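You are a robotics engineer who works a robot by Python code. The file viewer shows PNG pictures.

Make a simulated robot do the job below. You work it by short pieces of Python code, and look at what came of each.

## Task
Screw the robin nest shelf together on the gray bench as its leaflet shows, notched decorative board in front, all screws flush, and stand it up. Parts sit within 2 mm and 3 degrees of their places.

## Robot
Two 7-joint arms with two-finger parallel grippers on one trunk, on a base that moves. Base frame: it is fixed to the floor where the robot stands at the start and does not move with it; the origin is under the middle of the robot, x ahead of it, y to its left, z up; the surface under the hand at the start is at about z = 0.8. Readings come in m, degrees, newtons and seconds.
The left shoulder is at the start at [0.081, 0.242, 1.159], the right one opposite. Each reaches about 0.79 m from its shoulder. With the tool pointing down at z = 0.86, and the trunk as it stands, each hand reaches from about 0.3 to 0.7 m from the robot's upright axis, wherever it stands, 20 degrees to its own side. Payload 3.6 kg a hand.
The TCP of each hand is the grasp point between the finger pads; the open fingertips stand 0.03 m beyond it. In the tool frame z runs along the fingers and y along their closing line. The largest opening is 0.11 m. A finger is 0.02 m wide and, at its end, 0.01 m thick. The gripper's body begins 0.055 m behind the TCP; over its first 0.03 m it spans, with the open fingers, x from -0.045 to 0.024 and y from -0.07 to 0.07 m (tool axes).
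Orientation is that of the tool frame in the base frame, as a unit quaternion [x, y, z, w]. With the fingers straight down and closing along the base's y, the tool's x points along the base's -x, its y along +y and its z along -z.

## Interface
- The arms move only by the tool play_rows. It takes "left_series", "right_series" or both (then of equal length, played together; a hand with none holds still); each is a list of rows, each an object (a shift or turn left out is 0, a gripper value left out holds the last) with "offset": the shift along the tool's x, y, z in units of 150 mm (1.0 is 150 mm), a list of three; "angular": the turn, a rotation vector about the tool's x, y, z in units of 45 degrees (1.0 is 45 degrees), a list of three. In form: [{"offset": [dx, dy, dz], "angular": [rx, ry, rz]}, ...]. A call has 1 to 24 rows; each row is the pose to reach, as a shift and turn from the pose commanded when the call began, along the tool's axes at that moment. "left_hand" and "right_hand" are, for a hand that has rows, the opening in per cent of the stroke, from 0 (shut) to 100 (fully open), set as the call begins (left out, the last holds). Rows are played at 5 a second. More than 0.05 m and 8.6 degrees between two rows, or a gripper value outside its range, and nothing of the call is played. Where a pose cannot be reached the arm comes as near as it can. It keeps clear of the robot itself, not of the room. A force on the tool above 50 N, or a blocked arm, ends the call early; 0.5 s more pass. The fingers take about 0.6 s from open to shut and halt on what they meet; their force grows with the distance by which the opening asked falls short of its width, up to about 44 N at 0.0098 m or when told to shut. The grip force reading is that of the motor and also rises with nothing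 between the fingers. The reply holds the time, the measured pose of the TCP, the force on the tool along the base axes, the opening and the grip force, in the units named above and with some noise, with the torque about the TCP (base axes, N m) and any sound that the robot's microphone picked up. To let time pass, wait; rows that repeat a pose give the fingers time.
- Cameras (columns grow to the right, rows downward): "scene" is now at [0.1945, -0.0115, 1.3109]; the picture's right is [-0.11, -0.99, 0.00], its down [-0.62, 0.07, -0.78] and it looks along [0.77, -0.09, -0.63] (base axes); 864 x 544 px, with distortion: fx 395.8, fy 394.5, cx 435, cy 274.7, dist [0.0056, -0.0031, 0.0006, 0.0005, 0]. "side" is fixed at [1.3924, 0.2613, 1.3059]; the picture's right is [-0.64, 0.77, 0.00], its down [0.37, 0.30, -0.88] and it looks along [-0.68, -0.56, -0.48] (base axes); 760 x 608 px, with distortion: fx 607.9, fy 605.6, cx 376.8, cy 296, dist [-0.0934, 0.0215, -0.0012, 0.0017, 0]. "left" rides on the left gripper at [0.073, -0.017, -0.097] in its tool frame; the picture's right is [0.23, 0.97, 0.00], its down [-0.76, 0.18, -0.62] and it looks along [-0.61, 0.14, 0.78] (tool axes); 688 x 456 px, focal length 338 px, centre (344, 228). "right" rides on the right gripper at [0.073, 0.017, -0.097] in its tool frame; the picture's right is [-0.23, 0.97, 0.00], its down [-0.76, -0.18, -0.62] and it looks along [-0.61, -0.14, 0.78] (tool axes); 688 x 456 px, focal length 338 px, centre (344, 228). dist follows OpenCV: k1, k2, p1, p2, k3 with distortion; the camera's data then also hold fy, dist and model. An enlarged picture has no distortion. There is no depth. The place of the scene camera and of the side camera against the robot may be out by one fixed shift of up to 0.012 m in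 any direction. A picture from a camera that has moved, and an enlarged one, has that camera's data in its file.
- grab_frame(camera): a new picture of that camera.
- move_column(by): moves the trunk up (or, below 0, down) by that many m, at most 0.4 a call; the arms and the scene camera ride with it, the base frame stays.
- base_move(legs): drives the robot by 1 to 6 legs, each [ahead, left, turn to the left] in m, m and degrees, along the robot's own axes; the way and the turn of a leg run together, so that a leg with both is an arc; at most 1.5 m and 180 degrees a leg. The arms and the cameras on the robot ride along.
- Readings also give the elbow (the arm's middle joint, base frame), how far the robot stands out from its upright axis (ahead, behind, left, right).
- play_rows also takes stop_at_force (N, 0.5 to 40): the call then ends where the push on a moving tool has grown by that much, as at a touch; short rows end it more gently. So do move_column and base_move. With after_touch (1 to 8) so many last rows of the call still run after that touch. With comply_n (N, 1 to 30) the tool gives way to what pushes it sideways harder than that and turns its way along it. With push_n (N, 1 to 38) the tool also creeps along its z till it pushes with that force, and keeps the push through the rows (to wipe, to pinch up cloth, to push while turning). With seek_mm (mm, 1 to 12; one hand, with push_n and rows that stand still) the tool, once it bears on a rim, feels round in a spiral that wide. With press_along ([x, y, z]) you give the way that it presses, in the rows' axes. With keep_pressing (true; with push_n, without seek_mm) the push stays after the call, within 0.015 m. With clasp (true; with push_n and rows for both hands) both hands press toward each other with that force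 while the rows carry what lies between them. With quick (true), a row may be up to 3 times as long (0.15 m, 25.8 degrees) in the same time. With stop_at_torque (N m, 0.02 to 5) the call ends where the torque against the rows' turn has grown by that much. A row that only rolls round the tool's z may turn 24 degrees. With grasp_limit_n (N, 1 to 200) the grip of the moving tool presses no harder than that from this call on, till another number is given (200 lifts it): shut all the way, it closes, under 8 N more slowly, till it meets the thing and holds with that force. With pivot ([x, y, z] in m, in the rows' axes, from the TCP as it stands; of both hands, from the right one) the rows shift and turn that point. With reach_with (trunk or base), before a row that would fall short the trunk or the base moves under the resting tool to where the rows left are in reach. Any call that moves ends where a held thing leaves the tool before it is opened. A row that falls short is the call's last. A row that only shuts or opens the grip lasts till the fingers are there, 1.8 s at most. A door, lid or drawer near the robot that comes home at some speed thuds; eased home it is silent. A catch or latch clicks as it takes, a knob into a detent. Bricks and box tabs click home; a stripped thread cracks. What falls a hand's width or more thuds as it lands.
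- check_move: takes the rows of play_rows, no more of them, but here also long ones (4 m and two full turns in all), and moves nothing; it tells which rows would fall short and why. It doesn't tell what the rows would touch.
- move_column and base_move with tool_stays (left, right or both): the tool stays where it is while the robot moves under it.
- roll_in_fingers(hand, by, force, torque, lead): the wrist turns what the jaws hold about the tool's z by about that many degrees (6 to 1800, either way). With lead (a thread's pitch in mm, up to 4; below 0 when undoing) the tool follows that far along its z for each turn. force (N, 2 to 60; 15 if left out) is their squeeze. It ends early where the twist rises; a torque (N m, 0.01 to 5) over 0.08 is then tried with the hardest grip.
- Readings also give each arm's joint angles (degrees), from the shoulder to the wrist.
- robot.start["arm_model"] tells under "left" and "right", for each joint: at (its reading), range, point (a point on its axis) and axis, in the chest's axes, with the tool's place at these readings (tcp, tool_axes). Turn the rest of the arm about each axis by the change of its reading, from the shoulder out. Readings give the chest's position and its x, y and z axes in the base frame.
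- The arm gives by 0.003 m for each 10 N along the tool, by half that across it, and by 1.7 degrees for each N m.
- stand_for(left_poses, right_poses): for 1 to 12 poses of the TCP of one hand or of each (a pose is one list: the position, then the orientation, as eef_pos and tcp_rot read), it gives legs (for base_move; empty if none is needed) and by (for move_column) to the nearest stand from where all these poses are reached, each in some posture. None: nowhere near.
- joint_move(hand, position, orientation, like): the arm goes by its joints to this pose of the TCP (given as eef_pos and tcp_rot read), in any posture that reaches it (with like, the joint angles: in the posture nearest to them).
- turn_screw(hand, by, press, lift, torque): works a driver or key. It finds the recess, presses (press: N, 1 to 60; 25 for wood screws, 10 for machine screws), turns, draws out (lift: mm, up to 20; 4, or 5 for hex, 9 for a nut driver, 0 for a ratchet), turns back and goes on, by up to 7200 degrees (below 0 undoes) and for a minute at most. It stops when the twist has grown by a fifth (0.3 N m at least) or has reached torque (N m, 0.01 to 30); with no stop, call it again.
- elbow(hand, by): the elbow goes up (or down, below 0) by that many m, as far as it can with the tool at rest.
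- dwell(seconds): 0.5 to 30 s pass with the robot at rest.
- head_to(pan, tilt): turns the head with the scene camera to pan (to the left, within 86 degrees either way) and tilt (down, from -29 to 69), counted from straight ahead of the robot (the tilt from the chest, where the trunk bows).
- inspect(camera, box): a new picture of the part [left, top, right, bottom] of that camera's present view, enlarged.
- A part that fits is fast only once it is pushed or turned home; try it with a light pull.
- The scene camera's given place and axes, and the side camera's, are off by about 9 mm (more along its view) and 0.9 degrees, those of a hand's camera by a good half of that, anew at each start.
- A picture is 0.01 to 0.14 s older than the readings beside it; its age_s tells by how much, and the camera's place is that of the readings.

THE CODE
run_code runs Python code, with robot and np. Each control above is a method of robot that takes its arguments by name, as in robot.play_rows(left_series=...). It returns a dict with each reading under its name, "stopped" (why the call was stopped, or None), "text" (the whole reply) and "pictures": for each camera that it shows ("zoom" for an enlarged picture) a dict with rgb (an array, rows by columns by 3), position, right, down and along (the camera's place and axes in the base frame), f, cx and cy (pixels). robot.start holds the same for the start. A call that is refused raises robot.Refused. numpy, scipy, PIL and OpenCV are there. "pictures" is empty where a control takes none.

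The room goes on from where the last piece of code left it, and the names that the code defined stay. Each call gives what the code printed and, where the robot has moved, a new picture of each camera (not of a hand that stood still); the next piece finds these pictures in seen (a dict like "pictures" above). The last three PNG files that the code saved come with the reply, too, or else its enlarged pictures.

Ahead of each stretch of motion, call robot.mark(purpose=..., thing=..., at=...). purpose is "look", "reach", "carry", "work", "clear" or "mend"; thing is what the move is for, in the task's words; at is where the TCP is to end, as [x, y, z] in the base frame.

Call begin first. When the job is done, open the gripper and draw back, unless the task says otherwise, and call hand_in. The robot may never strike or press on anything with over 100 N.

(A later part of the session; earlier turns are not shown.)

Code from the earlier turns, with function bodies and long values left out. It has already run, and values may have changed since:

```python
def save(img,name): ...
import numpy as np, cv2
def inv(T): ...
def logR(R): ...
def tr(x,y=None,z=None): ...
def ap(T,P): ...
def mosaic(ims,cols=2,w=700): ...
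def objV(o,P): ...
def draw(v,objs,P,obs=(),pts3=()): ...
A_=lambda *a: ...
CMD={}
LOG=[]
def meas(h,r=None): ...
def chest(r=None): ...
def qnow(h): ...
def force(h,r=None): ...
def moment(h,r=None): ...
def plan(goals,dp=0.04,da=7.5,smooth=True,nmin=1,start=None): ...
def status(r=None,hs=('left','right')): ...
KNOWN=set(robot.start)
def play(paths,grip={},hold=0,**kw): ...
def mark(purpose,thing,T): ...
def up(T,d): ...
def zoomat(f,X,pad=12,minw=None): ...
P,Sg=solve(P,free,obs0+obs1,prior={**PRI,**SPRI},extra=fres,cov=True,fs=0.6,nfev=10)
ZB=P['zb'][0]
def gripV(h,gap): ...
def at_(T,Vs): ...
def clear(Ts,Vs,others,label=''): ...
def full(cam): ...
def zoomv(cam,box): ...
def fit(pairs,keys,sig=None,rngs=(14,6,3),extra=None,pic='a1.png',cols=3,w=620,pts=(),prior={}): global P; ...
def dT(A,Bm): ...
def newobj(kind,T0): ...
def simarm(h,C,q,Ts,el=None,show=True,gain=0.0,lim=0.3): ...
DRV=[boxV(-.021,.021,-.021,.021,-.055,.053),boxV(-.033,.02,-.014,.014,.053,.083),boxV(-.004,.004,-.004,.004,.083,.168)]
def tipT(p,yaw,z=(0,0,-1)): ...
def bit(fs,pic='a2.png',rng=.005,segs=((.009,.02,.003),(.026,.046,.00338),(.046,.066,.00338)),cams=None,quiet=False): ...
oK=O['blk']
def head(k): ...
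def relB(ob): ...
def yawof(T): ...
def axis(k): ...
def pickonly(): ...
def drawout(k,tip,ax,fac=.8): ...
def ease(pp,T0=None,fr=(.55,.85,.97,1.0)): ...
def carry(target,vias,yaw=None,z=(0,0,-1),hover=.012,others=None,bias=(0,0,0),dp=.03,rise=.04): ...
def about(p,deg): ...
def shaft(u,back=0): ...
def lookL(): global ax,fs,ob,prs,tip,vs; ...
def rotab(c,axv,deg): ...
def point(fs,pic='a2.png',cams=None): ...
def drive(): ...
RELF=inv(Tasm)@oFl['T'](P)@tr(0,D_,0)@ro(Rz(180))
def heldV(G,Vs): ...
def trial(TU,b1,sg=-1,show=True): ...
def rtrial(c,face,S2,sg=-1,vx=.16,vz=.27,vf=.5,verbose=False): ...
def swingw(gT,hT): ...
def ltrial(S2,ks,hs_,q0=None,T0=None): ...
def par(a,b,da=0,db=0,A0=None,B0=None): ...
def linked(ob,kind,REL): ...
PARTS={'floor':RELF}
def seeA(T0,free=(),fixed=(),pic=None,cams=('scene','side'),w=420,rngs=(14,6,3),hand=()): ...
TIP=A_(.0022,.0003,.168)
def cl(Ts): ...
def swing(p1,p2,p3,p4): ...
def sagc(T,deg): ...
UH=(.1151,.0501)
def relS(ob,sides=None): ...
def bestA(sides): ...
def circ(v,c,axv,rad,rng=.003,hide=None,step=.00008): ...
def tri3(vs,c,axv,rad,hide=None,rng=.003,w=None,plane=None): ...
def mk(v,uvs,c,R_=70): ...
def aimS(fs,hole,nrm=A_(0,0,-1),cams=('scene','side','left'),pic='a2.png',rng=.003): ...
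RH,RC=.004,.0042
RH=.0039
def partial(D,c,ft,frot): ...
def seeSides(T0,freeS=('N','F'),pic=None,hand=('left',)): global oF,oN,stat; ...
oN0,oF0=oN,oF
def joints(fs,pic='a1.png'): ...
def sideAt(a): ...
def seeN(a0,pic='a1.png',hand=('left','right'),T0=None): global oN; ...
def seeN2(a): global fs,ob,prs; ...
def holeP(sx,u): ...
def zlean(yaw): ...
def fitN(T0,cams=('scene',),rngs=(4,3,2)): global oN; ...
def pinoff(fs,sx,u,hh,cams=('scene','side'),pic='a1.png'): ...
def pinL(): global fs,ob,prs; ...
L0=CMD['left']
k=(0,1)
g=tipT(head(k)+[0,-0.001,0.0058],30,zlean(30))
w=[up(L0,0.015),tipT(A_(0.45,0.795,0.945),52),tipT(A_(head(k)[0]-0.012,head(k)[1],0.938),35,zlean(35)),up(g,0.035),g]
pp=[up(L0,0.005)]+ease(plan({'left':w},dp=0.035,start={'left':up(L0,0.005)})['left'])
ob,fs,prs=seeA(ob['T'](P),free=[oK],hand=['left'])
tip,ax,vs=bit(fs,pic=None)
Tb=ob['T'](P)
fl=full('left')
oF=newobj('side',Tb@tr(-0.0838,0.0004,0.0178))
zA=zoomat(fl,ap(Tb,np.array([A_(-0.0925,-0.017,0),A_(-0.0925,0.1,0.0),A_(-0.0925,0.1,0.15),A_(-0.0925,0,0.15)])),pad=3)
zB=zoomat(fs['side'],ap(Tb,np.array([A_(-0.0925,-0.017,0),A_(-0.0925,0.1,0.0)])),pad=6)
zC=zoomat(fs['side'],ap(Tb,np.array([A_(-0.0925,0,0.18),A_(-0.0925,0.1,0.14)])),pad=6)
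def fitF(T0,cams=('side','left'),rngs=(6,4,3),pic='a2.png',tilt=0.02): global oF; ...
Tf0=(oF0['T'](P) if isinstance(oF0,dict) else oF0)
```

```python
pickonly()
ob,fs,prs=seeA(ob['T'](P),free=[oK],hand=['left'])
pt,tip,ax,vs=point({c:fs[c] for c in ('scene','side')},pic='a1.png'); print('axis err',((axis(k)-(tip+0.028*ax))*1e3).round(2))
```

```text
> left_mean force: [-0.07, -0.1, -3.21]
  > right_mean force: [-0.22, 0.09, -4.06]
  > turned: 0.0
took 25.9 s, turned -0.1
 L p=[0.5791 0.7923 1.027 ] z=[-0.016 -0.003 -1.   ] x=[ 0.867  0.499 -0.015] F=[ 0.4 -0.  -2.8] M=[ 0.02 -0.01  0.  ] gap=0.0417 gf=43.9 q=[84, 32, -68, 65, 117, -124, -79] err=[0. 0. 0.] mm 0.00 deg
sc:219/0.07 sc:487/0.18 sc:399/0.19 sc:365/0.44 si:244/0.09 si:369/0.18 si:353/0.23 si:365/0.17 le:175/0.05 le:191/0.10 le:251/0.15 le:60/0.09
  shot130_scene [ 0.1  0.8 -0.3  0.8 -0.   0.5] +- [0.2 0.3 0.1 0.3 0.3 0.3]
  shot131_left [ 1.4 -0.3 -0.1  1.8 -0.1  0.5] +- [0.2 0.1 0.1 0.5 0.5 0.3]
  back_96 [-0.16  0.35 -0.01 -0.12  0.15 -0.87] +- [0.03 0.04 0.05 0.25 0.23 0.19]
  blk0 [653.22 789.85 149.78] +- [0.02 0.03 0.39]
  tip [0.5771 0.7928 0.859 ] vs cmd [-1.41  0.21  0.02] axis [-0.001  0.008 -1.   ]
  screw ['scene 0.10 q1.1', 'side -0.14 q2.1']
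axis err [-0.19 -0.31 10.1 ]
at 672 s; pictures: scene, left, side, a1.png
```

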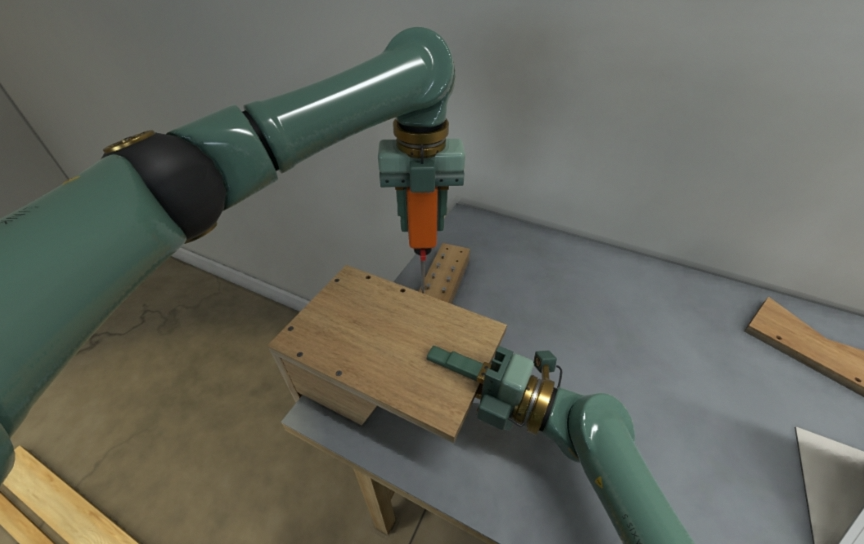

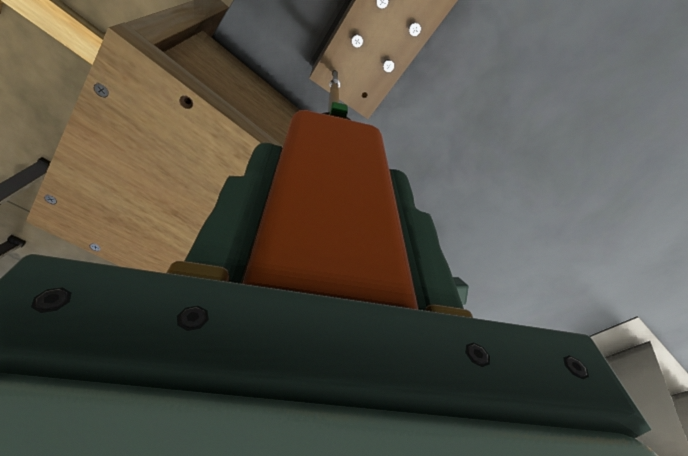

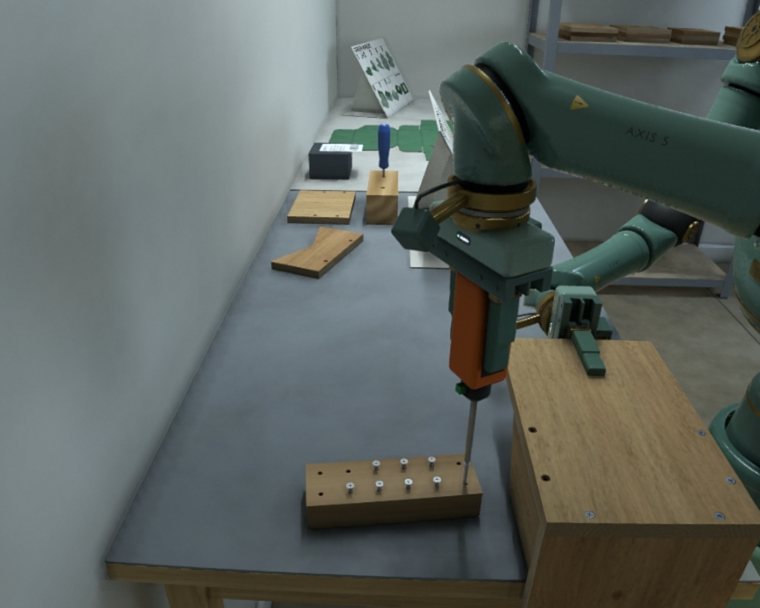

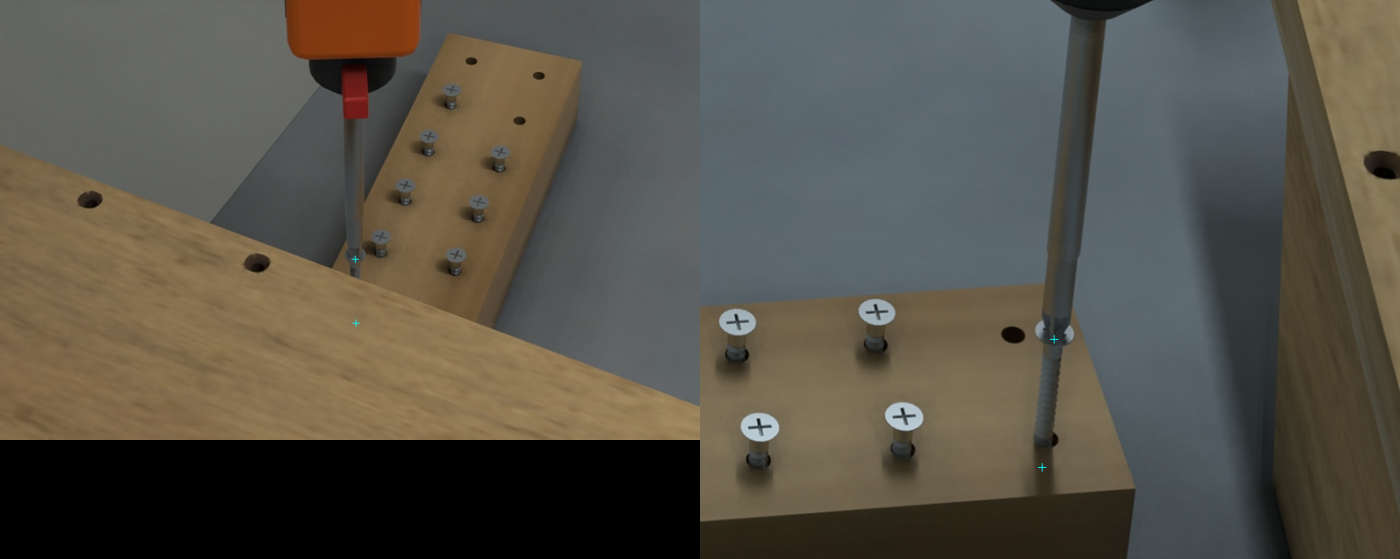

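```python
drawout(k,tip,ax); status()
def seeF(T0=None,pic='a2.png',cams=('side','left'),Tb0=None):
    global ob,fs,prs
    ob,fs,prs=seeA(ob['T'](P) if Tb0 is None else Tb0,free=[oK],hand=['left'])
    fs['left']=full('left')
    fitF(oF['T'](P) if T0 is None else T0,cams=cams,pic=pic)
seeF()
pt,tip,ax,vs=point({c:fs[c] for c in ('scene','side')},pic='a1.png')
Tb=ob['T'](P); Tf_=oF['T'](P)
Tgoal=Tf_@inv(tr(-0.0838,0.0004,0.0178))
print(dT(Tgoal,Tb))
```

```text
centre by [-0.16 -0.25  0.  ]
 L p=[0.5783 0.7924 1.0571] z=[-0.016 -0.003 -1.   ] x=[ 0.867  0.499 -0.015] F=[ 0.7 -0.7 -2.8] M=[ 0.01 -0.02  0.05] gap=0.0417 gf=43.7 q=[87, 32, -69, 65, 122, -128, -76] err=[-0.7  0.3  0.1] mm 0.00 deg
 R p=[0.4302 0.674  0.9032] z=[-0.001  1.     0.003] x=[ 1.     0.001 -0.001] F=[-0.5 -0.5 -4.5] M=[-0.8   0.03  0.07] gap=0.0174 gf=43.5 q=[28, -3, -39, 67, 121, -59, -170] err=[-0.1  0.7  0.2] mm 0.50 deg
sc:218/0.07 sc:485/0.18 sc:397/0.20 sc:365/0.46 si:244/0.08 si:374/0.13 si:355/0.21 si:367/0.18 le:175/0.06 le:199/0.11 le:214/0.14 le:78/0.08
  shot128_scene [ 0.   0.6 -0.4  0.5  0.1  0.3] +- [0.2 0.3 0.1 0.3 0.3 0.3]
  shot132_left [ 1.2 -0.3 -1.4  1.2  2.   1. ] +- [0.2 0.2 0.1 0.5 0.5 0.3]
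  back_97 [-0.03  0.04  0.03 -0.14 -0.1  -0.09] +- [0.03 0.04 0.05 0.25 0.23 0.18]
  blk0 [653.21 789.84 149.83] +- [0.02 0.04 0.4 ]
le:341/0.18 si:341/0.48 si:295/0.12
  shot132_left [ 1.  -0.3 -1.3  1.4  2.2  2. ] +- [0.4 0.1 0.2 0.5 0.9 0.8]
  side_98 [-0.05 -0.03  0.02 -0.03  0.27  0.87] +- [0.13 0.11 0.19 0.88 1.68 2.09]
far pilot-hole (x,y,u) upper [4.51 0.39 2.79] lower [6.43 0.36 2.82] rot [-0.03 -1.69 -0.03]
  tip [0.5771 0.793  0.8891] vs cmd [-1.27  0.61  0.11] axis [-0.001  0.002 -1.   ]
  screw ['scene -0.44 q1.6', 'side -0.14 q2.5']
dp [-7.85 -5.34  0.1 ] mm, dr [0.03 0.03 1.69] deg
at 674 s; pictures: scene, left, side, a2.png, a1.png
```

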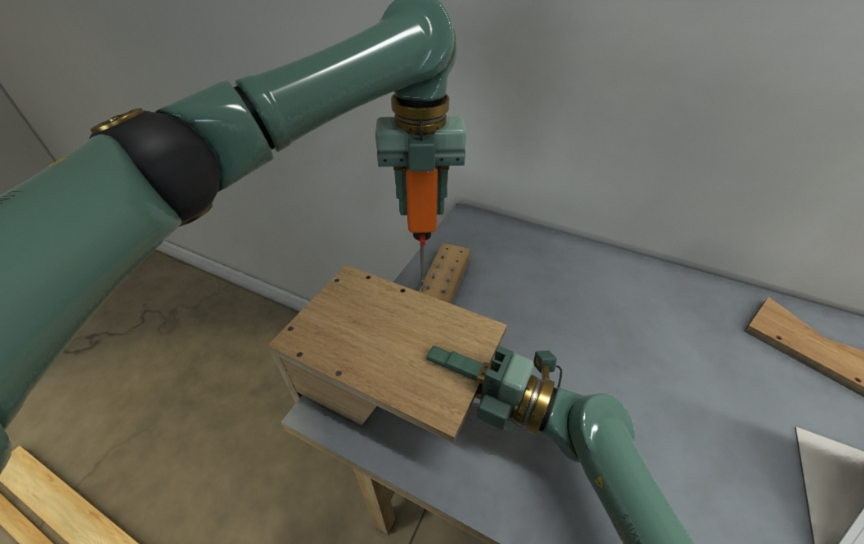

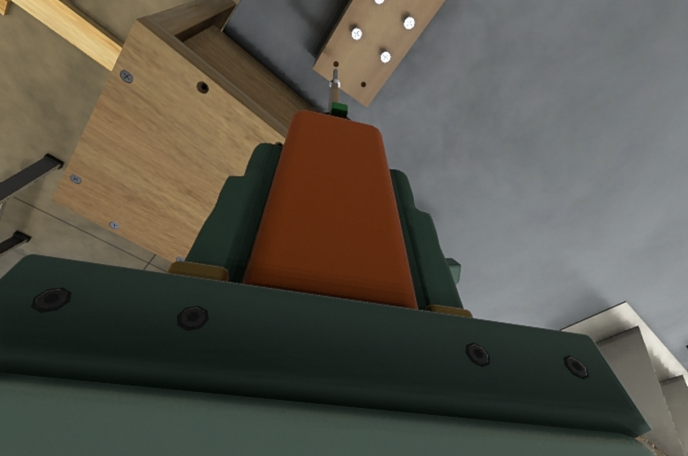

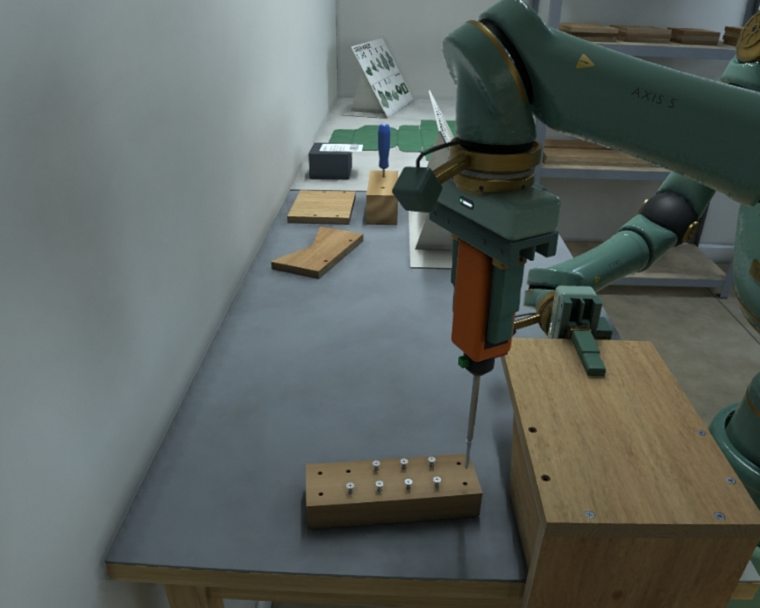

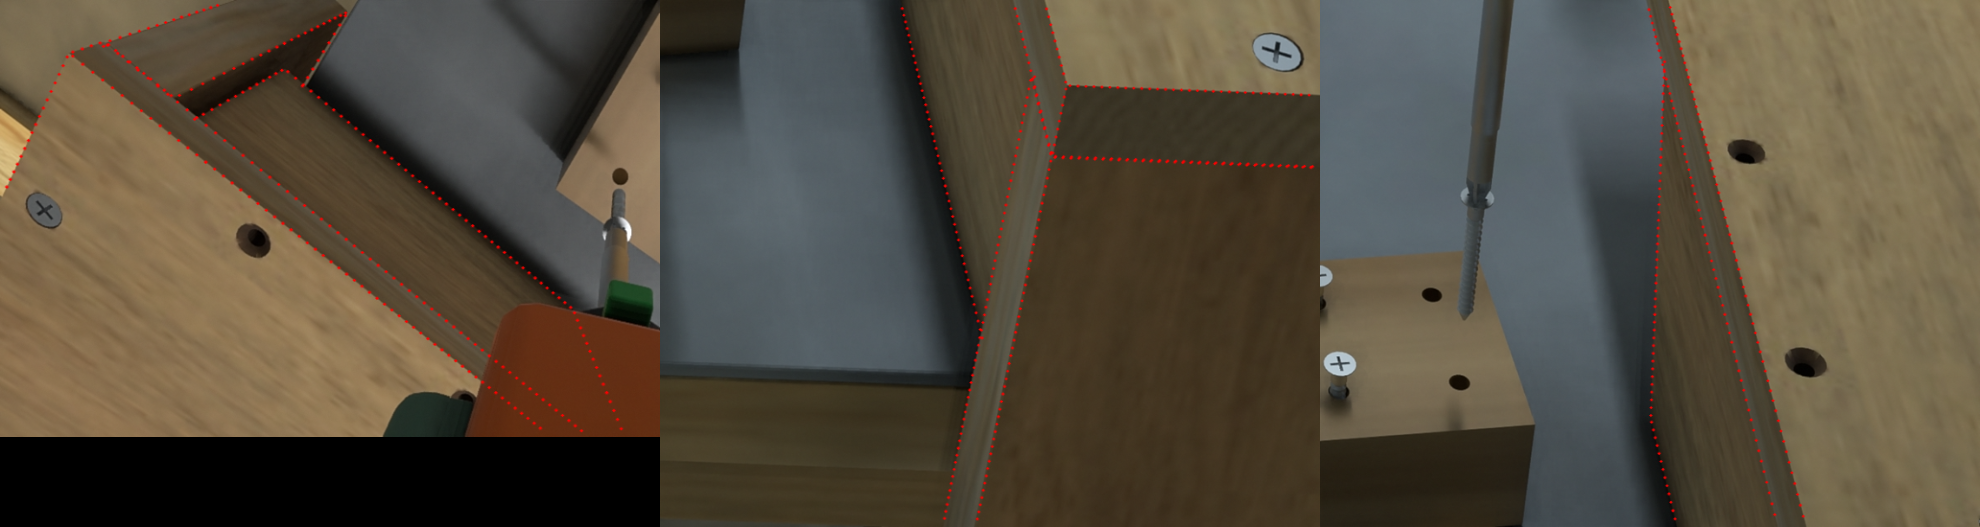

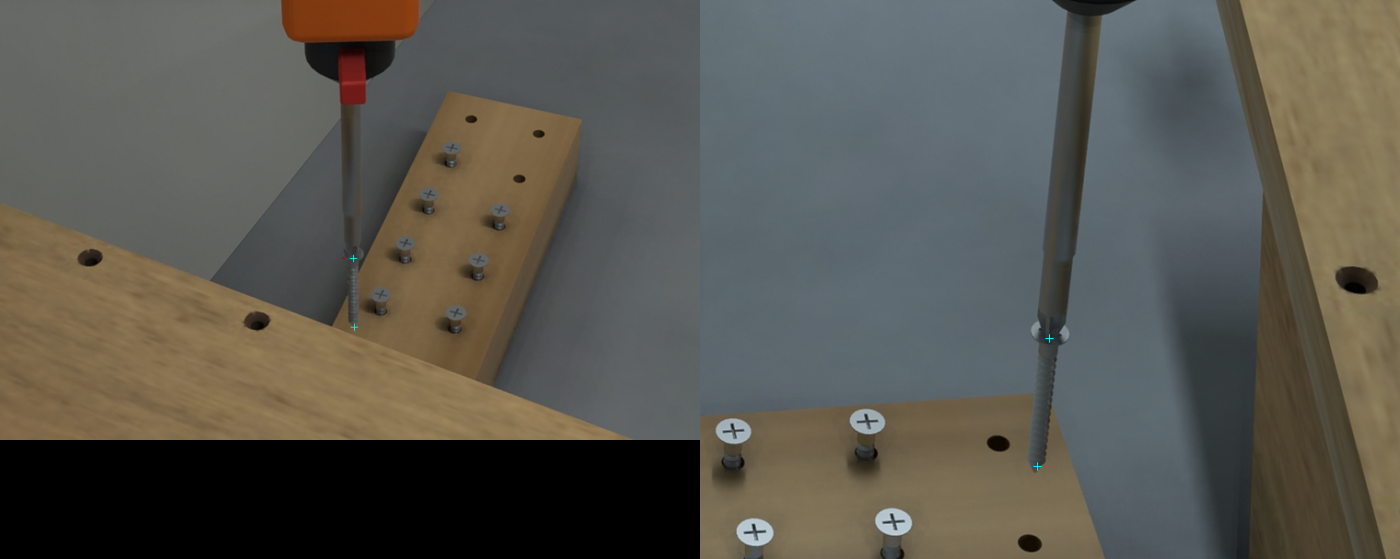

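```python
def goalA(pre=0.6,du=0.0003):
    Tf_=oF['T'](P); Tg=Tf_@inv(tr(-0.0838,0.0004,0.0178+du))
    return about(ap(Tg,A_(-0.0838,0,UH[1])),-pre)@Tg
def planarD(Tg,Tb):
    c=ap(Tb,A_(-0.0838,0,UH[1])); d=(ap(Tg,A_(-0.0838,0,UH[1]))-c)*A_(1,1,0)
    a=np.degrees(logR(Tg[:3,:3]@Tb[:3,:3].T))[2]
    return tr(d)@about(c,a),d,a
Tb=ob['T'](P); D,d,a=planarD(goalA(),Tb); print(d*1e3,a)
R0=CMD['right'].copy()
def lifted(T,h,pit): return up(rotab(T[:3,3],(1,0,0),pit)@T,h)
c_=ap(Tb,A_(-0.0838,0,UH[1]))
pr=[lifted(R0,0.0015,0.25),lifted(R0,0.003,0.5),lifted(R0,0.0035,0.5)]+[lifted(partial(D,c_,f,f)@R0,0.0035,0.5) for f in (0.3,0.6,0.85,1,1)]
simarm('right',chest(),qnow('right'),pr)
Rdown=D@R0
mark('mend','back board',Rdown); play({'right':pr}); status()
seeF(Tb0=up(D@Tb,0.003))
print(dT(goalA(),ob['T'](P)))
```

```text
[-6.427  -2.5376  0.    ] 1.0938117057116508
R err 0.000 end [23, -13, -21, 67, 108, -76, -162] min [23, -13, -33, 66, 108, -76, -167] max [27, -6, -21, 67, 116, -64, -162] elbow [0.18 0.35 0.95] wrist [0.43 0.48 0.91]
 L p=[0.5783 0.7923 1.0571] z=[-0.017 -0.005 -1.   ] x=[ 0.867  0.499 -0.017] F=[ 1.4  0.5 -2.6] M=[ 0.01  0.   -0.01] gap=0.0417 gf=43.9 q=[87, 32, -69, 65, 122, -128, -76] err=[-0.6  0.2  0.1] mm 0.11 deg
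 R p=[0.4267 0.6698 0.9068] z=[-0.015  1.     0.007] x=[1.    0.015 0.001] F=[ 0.1  0.5 -7.5] M=[-0.96 -0.1  -0.01] gap=0.0174 gf=44.6 q=[28, -2, -39, 68, 121, -60, -169] err=[-0.8  0.6  0.3] mm 0.55 deg
sc:222/0.07 sc:483/0.17 sc:397/0.15 sc:366/0.38 si:247/0.10 si:362/0.19 si:342/0.28 si:360/0.22 le:175/0.08 le:192/0.12 le:235/0.17 le:75/0.20
  shot133_scene [ 0.2  0.7 -0.4  0.6 -0.2  0.3] +- [0.2 0.2 0.1 0.3 0.3 0.3]
  shot134_left [ 1.5 -0.  -1.2  2.   1.2  0.7] +- [0.2 0.1 0.1 0.5 0.5 0.3]
  back_99 [-0.25  0.41  0.13  3.95 -1.63 -6.2 ] +- [0.03 0.04 0.05 0.24 0.21 0.18]
  blk0 [653.22 789.83 149.76] +- [0.02 0.04 0.4 ]
le:387/0.22 si:330/0.59 si:338/0.16
  shot134_left [ 0.8  0.2 -0.8  2.9  2.2  3.5] +- [0.4 0.1 0.2 0.5 0.9 0.8]
  side_100 [-0.29  0.14 -0.15  0.88 -4.37  2.95] +- [0.03 0.04 0.09 0.82 0.71 0.46]
far pilot-hole (x,y,u) upper [-0.32  3.95  0.13] lower [0.96 4.12 0.14] rot [ 0.15 -1.13  0.12]
dp [-1.4  -0.62 -4.04] mm, dr [-0.15 -0.13  0.52] deg
at 676 s; pictures: scene, right, side, a2.png
```

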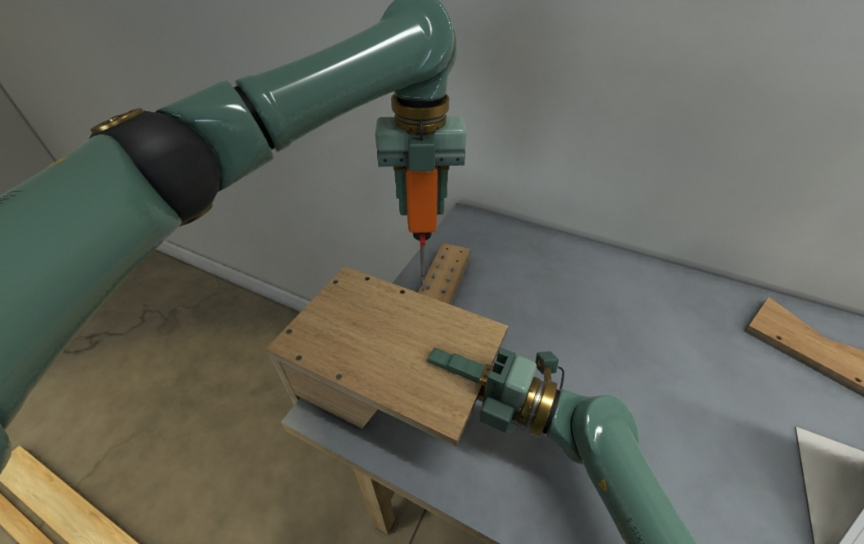

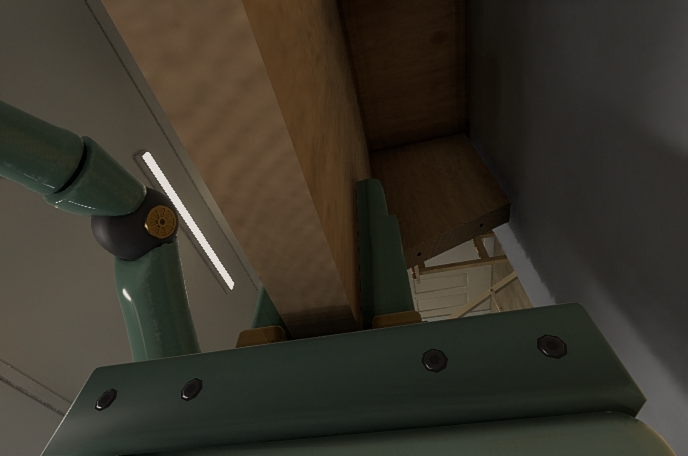

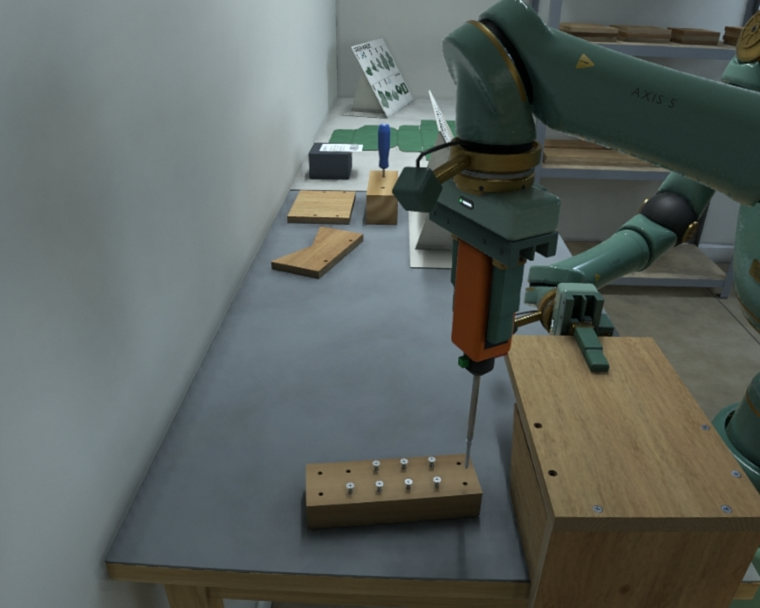

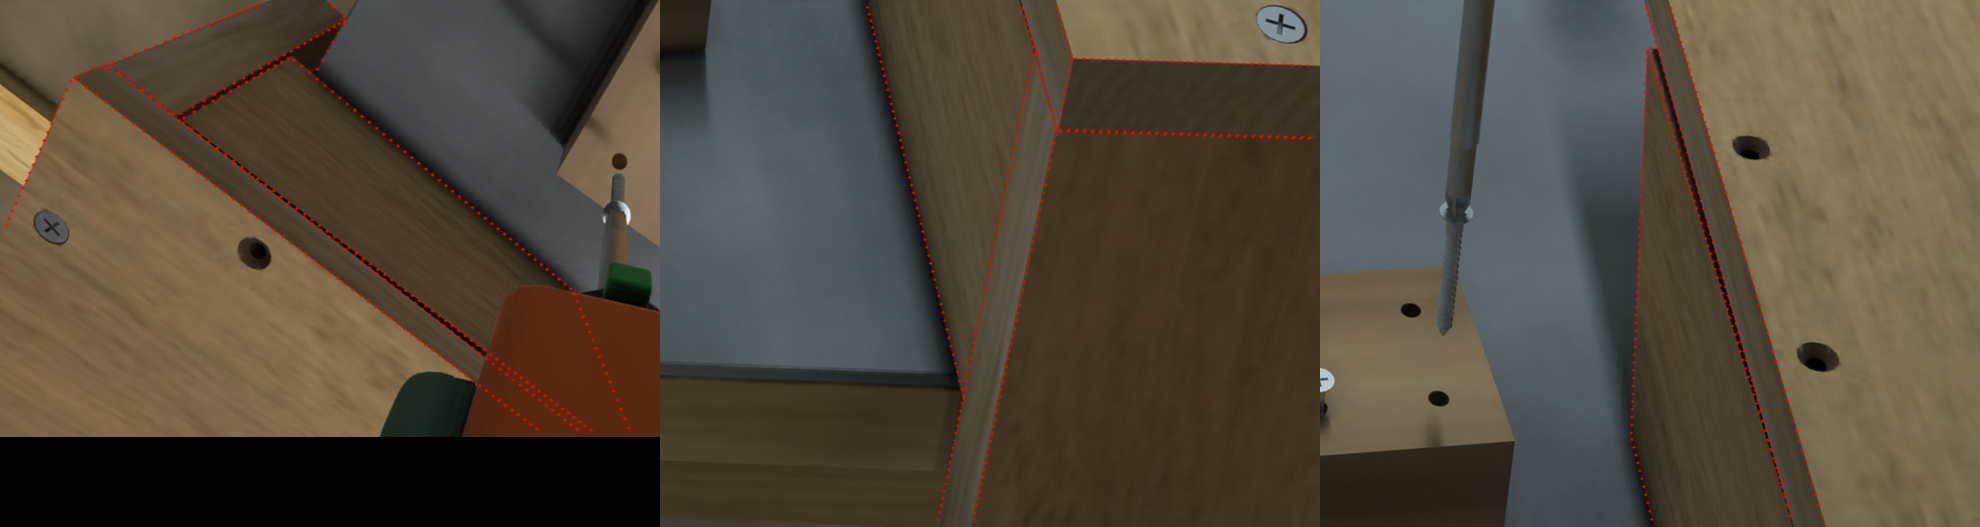

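```python
Tb=ob['T'](P); D2,d,a=planarD(goalA(pre=0.7,du=0.0002),Tb); print(d*1e3,a)
c_=ap(Tb,A_(-0.0838,0,UH[1]))
Rd2=D2@Rdown
pr=[lifted(partial(D2,c_,0.6,0.6)@Rdown,0.003,0.5),lifted(Rd2,0.002,0.5),lifted(Rd2,0.001,0.35),lifted(Rd2,0.0003,0.15),lifted(Rd2,0,-0.1),lifted(Rd2,-0.0003,-0.4)]
mark('mend','back board',Rd2); play({'right':pr}); status()
seeF(Tb0=up(D2@Tb,-0.004))
```

```text
[-0.953   0.0549 -0.    ] 0.4242639443433343
 L p=[0.5781 0.7921 1.0572] z=[-0.016 -0.003 -1.   ] x=[ 0.867  0.499 -0.015] F=[-0.1 -0.2 -2.2] M=[ 0.   -0.03 -0.02] gap=0.0417 gf=43.7 q=[87, 32, -69, 65, 122, -128, -76] err=[-0.9  0.   0.2] mm 0.00 deg
 R p=[0.427 0.67  0.904] z=[-0.026  1.     0.002] x=[1.    0.026 0.002] F=[-1.2  0.1 -1.7] M=[-0.67 -0.05  0.  ] gap=0.0174 gf=44.2 q=[28, -3, -39, 67, 122, -61, -169] err=[-1.   1.3  1.3] mm 0.92 deg
sc:221/0.07 sc:485/0.17 sc:393/0.17 sc:362/0.46 si:246/0.09 si:377/0.15 si:366/0.19 si:381/0.15 le:175/0.05 le:192/0.09 le:235/0.13 le:78/0.06
  shot135_scene [ 0.1  0.4 -0.4  0.2 -0.1  0.3] +- [0.2 0.3 0.1 0.3 0.3 0.3]
  shot136_left [ 1.5 -0.3 -1.4  1.1  1.6  0.9] +- [0.2 0.2 0.1 0.5 0.5 0.3]
  back_101 [ 0.05 -0.17  0.93 -1.62  1.13  4.95] +- [0.03 0.04 0.05 0.24 0.23 0.18]
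  blk0 [653.21 789.84 149.78] +- [0.02 0.04 0.4 ]
le:387/0.27 si:430/0.69 si:351/0.20
  shot136_left [ 1.7 -0.3 -1.5  1.   0.9  0.7] +- [0.4 0.1 0.2 0.5 0.9 0.8]
  side_102 [-0.16  0.21  0.51 -1.27  0.67  3.76] +- [0.02 0.04 0.11 0.74 0.62 0.29]
far pilot-hole (x,y,u) upper [-0.89  0.19  0.15] lower [-0.17  0.34  0.16] rot [ 0.14 -0.63  0.15]
at 677 s; pictures: scene, side, a2.png
```

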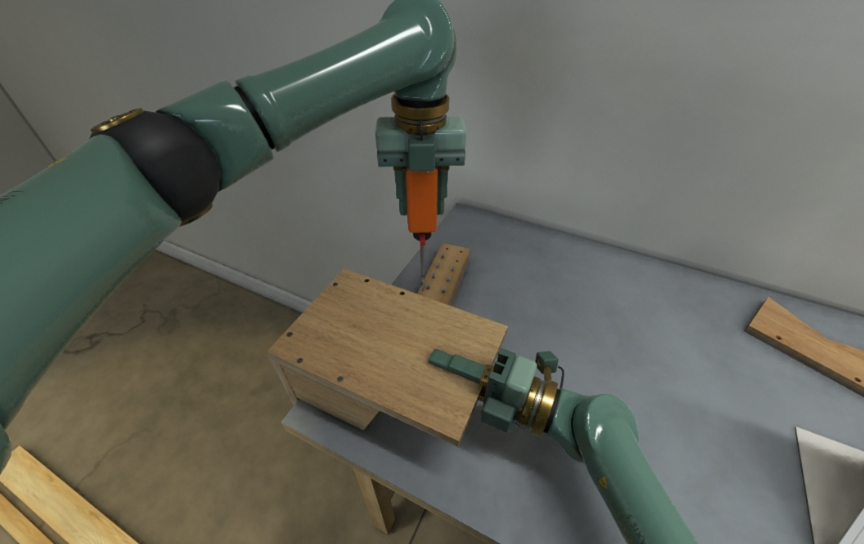

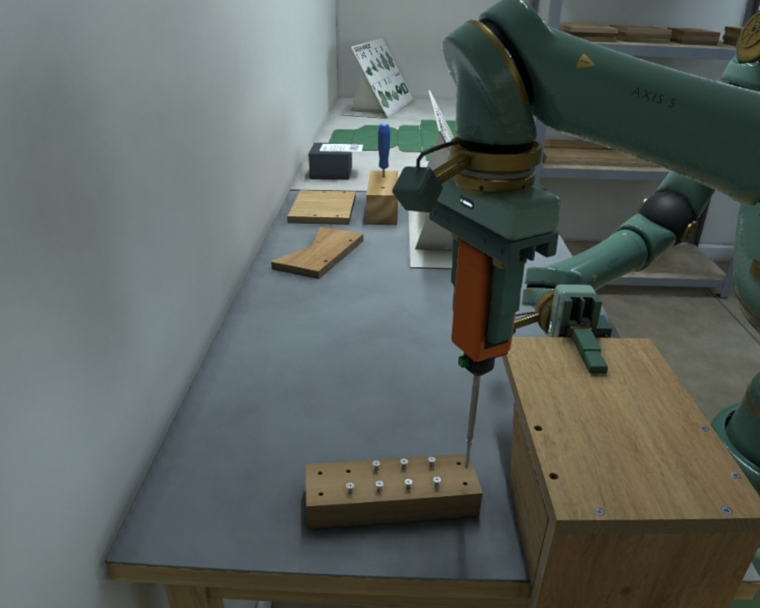

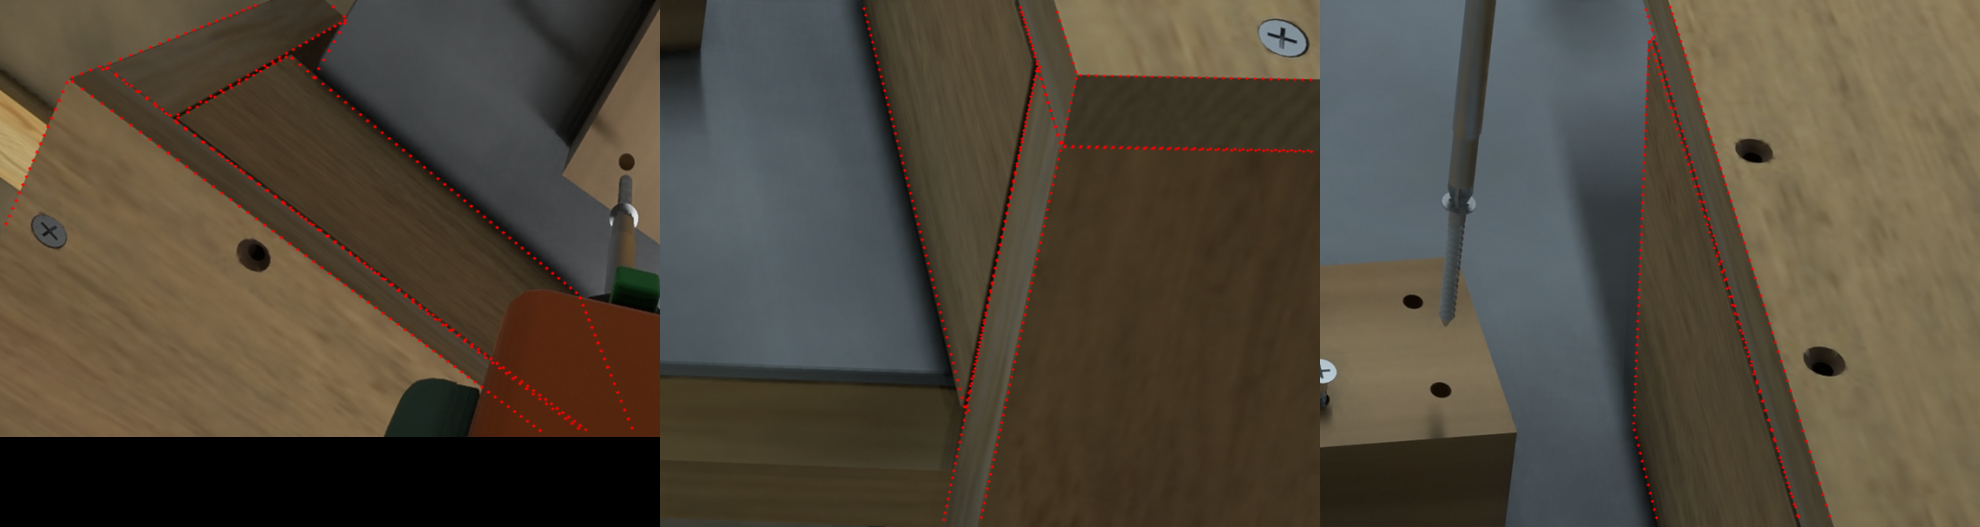

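```python
Tb=ob['T'](P)
print(Tb)
print('near bottom corners z-ZB',(ap(Tb@PARTS['sideN'],np.array([[0,0.0948,0],[0,0.0948,0.1218]]))[:,2]-ZB)*1e3)
print('far',oF['T'](P))
zs=[zoomat(fs['side'],ap(Tb,np.array([A_(-0.0925,0,0.18),A_(-0.0925,0.02,0.12)])),pad=3),zoomat(fs['side'],ap(Tb,np.array([A_(-0.0925,0,0.0),A_(-0.0925,0.1,0.03)])),pad=3),
zoomat(fs['left'],ap(Tb,np.array([A_(-0.0925,0,0.0),A_(-0.0925,0.1,0.05)])),pad=3),zoomv('right',[340,90,540,280])]
save(mosaic([z['rgb'] for z in zs],2,900),'a1.png')
```

```text
[[-0.9996  0.0009  0.0284  0.4251]
 [-0.0284  0.0022 -0.9996  0.9072]
 [-0.0009 -1.     -0.0021  0.8937]
 [ 0.      0.      0.      1.    ]]
near bottom corners z-ZB [ 0.1234 -0.1373]
far [[-0.9992  0.0036  0.0395  0.5092]
 [-0.0395 -0.0001 -0.9992  0.8916]
 [-0.0036 -1.      0.0003  0.8934]
 [ 0.      0.      0.      1.    ]]
at 677 s; pictures: a1.png
```

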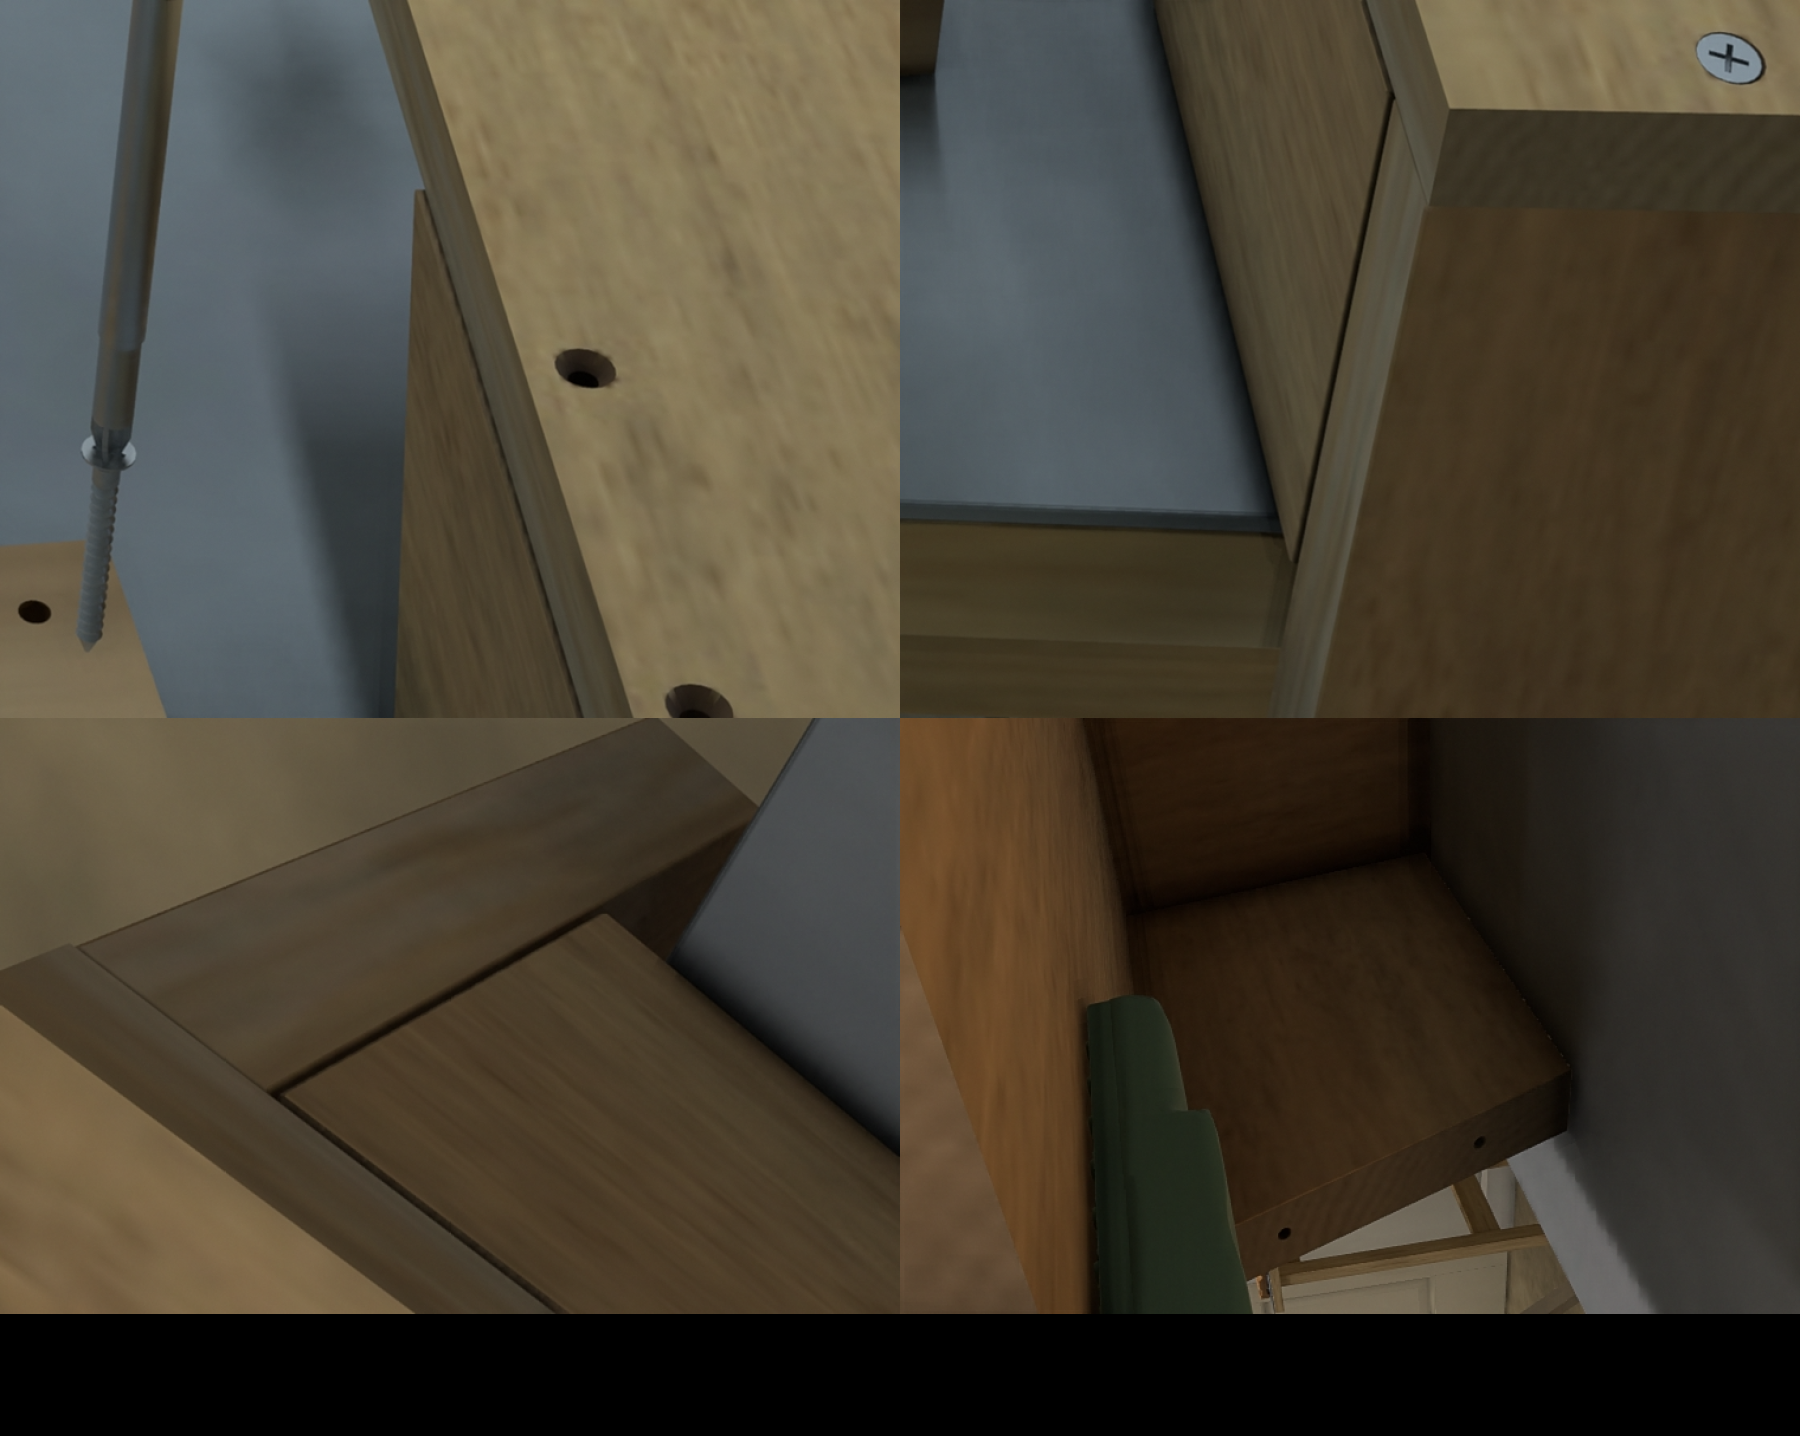

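```python
hole=holeP(-1,UH[1]); print(hole)
YW=30
oth={'back':[objV(ob,P)],'R':at_(CMD['right'],gripV('right',0.017))}
pp=carry(hole,[A_(0.565,0.805,0.968),A_(0.525,0.848,0.968)],yaw=YW,z=zlean(YW),hover=0.0055,others=oth,rise=0.05,bias=(0.0005,-0.0005,0))
simarm('left',chest(),qnow('left'),pp)
mark('carry','screw',pp[-1]); play({'left':pp}); status()
seeF(pic='a1.png')
hole=holeP(-1,UH[1])
pt,O_,H,ax=aimS({c:fs[c] for c in ('scene','side')},hole); print('point-hole',((pt-O_)*1e3).round(2),'head-hole',((H-O_)*1e3).round(2),ax)
```

```text
[0.5103 0.8595 0.9109]
clear screw 10 {'back': '-1@9', 'R': '159@4'}
clear  10 {'back': '41@9', 'R': '150@0'}
L err 0.000 end [98, 50, -78, 83, 137, -130, -72] min [89, 31, -78, 63, 124, -135, -76] max [99, 50, -69, 83, 139, -129, -70] elbow [0.26 0.98 1.24] wrist [0.51 0.86 1.31]
 L p=[0.5102 0.858  1.1207] z=[-0.016 -0.003 -1.   ] x=[ 0.866  0.5   -0.015] F=[-0.6 -0.1 -3.1] M=[ 0.02 -0.    0.01] gap=0.0417 gf=43.7 q=[94, 50, -72, 84, 138, -136, -68] err=[-1.1 -1.6  0.9] mm 0.30 deg
 R p=[0.4269 0.6697 0.9038] z=[-0.026  1.     0.002] x=[1.    0.026 0.002] F=[ 1.2 -0.6 -1.8] M=[-0.65  0.01  0.01] gap=0.0174 gf=43.9 q=[28, -3, -39, 67, 122, -61, -169] err=[-1.   1.1  1.1] mm 0.92 deg
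sc:221/0.08 sc:484/0.19 sc:396/0.16 sc:358/0.46 si:246/0.08 si:398/0.16 si:377/0.22 si:378/0.18 le:176/0.05 le:276/0.22 le:237/0.53 le:71/0.90
  shot138_scene [ 0.   0.5 -0.4  0.4  0.1  0.3] +- [0.2 0.3 0.1 0.3 0.3 0.3]
  shot139_left [ 1.2 -0.8  0.1  1.5  1.  -0.2] +- [0.2 0.3 0.1 0.7 0.6 0.3]
  back_103 [ 0.19 -0.18 -0.06  0.68  0.18 -0.24] +- [0.03 0.05 0.05 0.24 0.23 0.17]
  blk0 [653.21 789.84 149.85] +- [0.02 0.03 0.4 ]
le:427/0.25 si:432/0.59 si:344/0.22
  shot139_left [ 1.8 -0.4 -0.2  2.1 -0.8 -0.7] +- [0.2 0.2 0.3 0.8 0.5 0.5]
  side_104 [ 0.15 -0.07  0.31 -1.36  1.49 -0.21] +- [0.03 0.09 0.13 0.87 0.58 0.29]
far pilot-hole (x,y,u) upper [-0.91 -0.2  -0.04] lower [-0.19  0.08 -0.03] rot [ 0.25 -0.63  0.07]
  tip [0.5091 0.8589 0.9527] vs cmd [-2.19 -0.36  0.94] axis [-0.002 -0.002 -1.   ]
  head ['sc 2.9', 'si 2.4', 'le 3.9'] [-0.    0.03 -0.02 -0.04  0.07  0.07] vs shaft [ 0.34  0.35 -0.33] 
  hole ['sc 2.7', 'si 3.4', 'le 3.0'] [-0.02  0.03 -0.03 -0.01  0.04  0.02 -0.03] vs model [-0.04  0.03  0.06]
point-hole [-1.11 -0.04  6.06] head-hole [-1.03 -0.05 44.01] [-0.0021  0.0002 -1.    ]
at 680 s; pictures: scene, left, side, a1.png, a2.png
```

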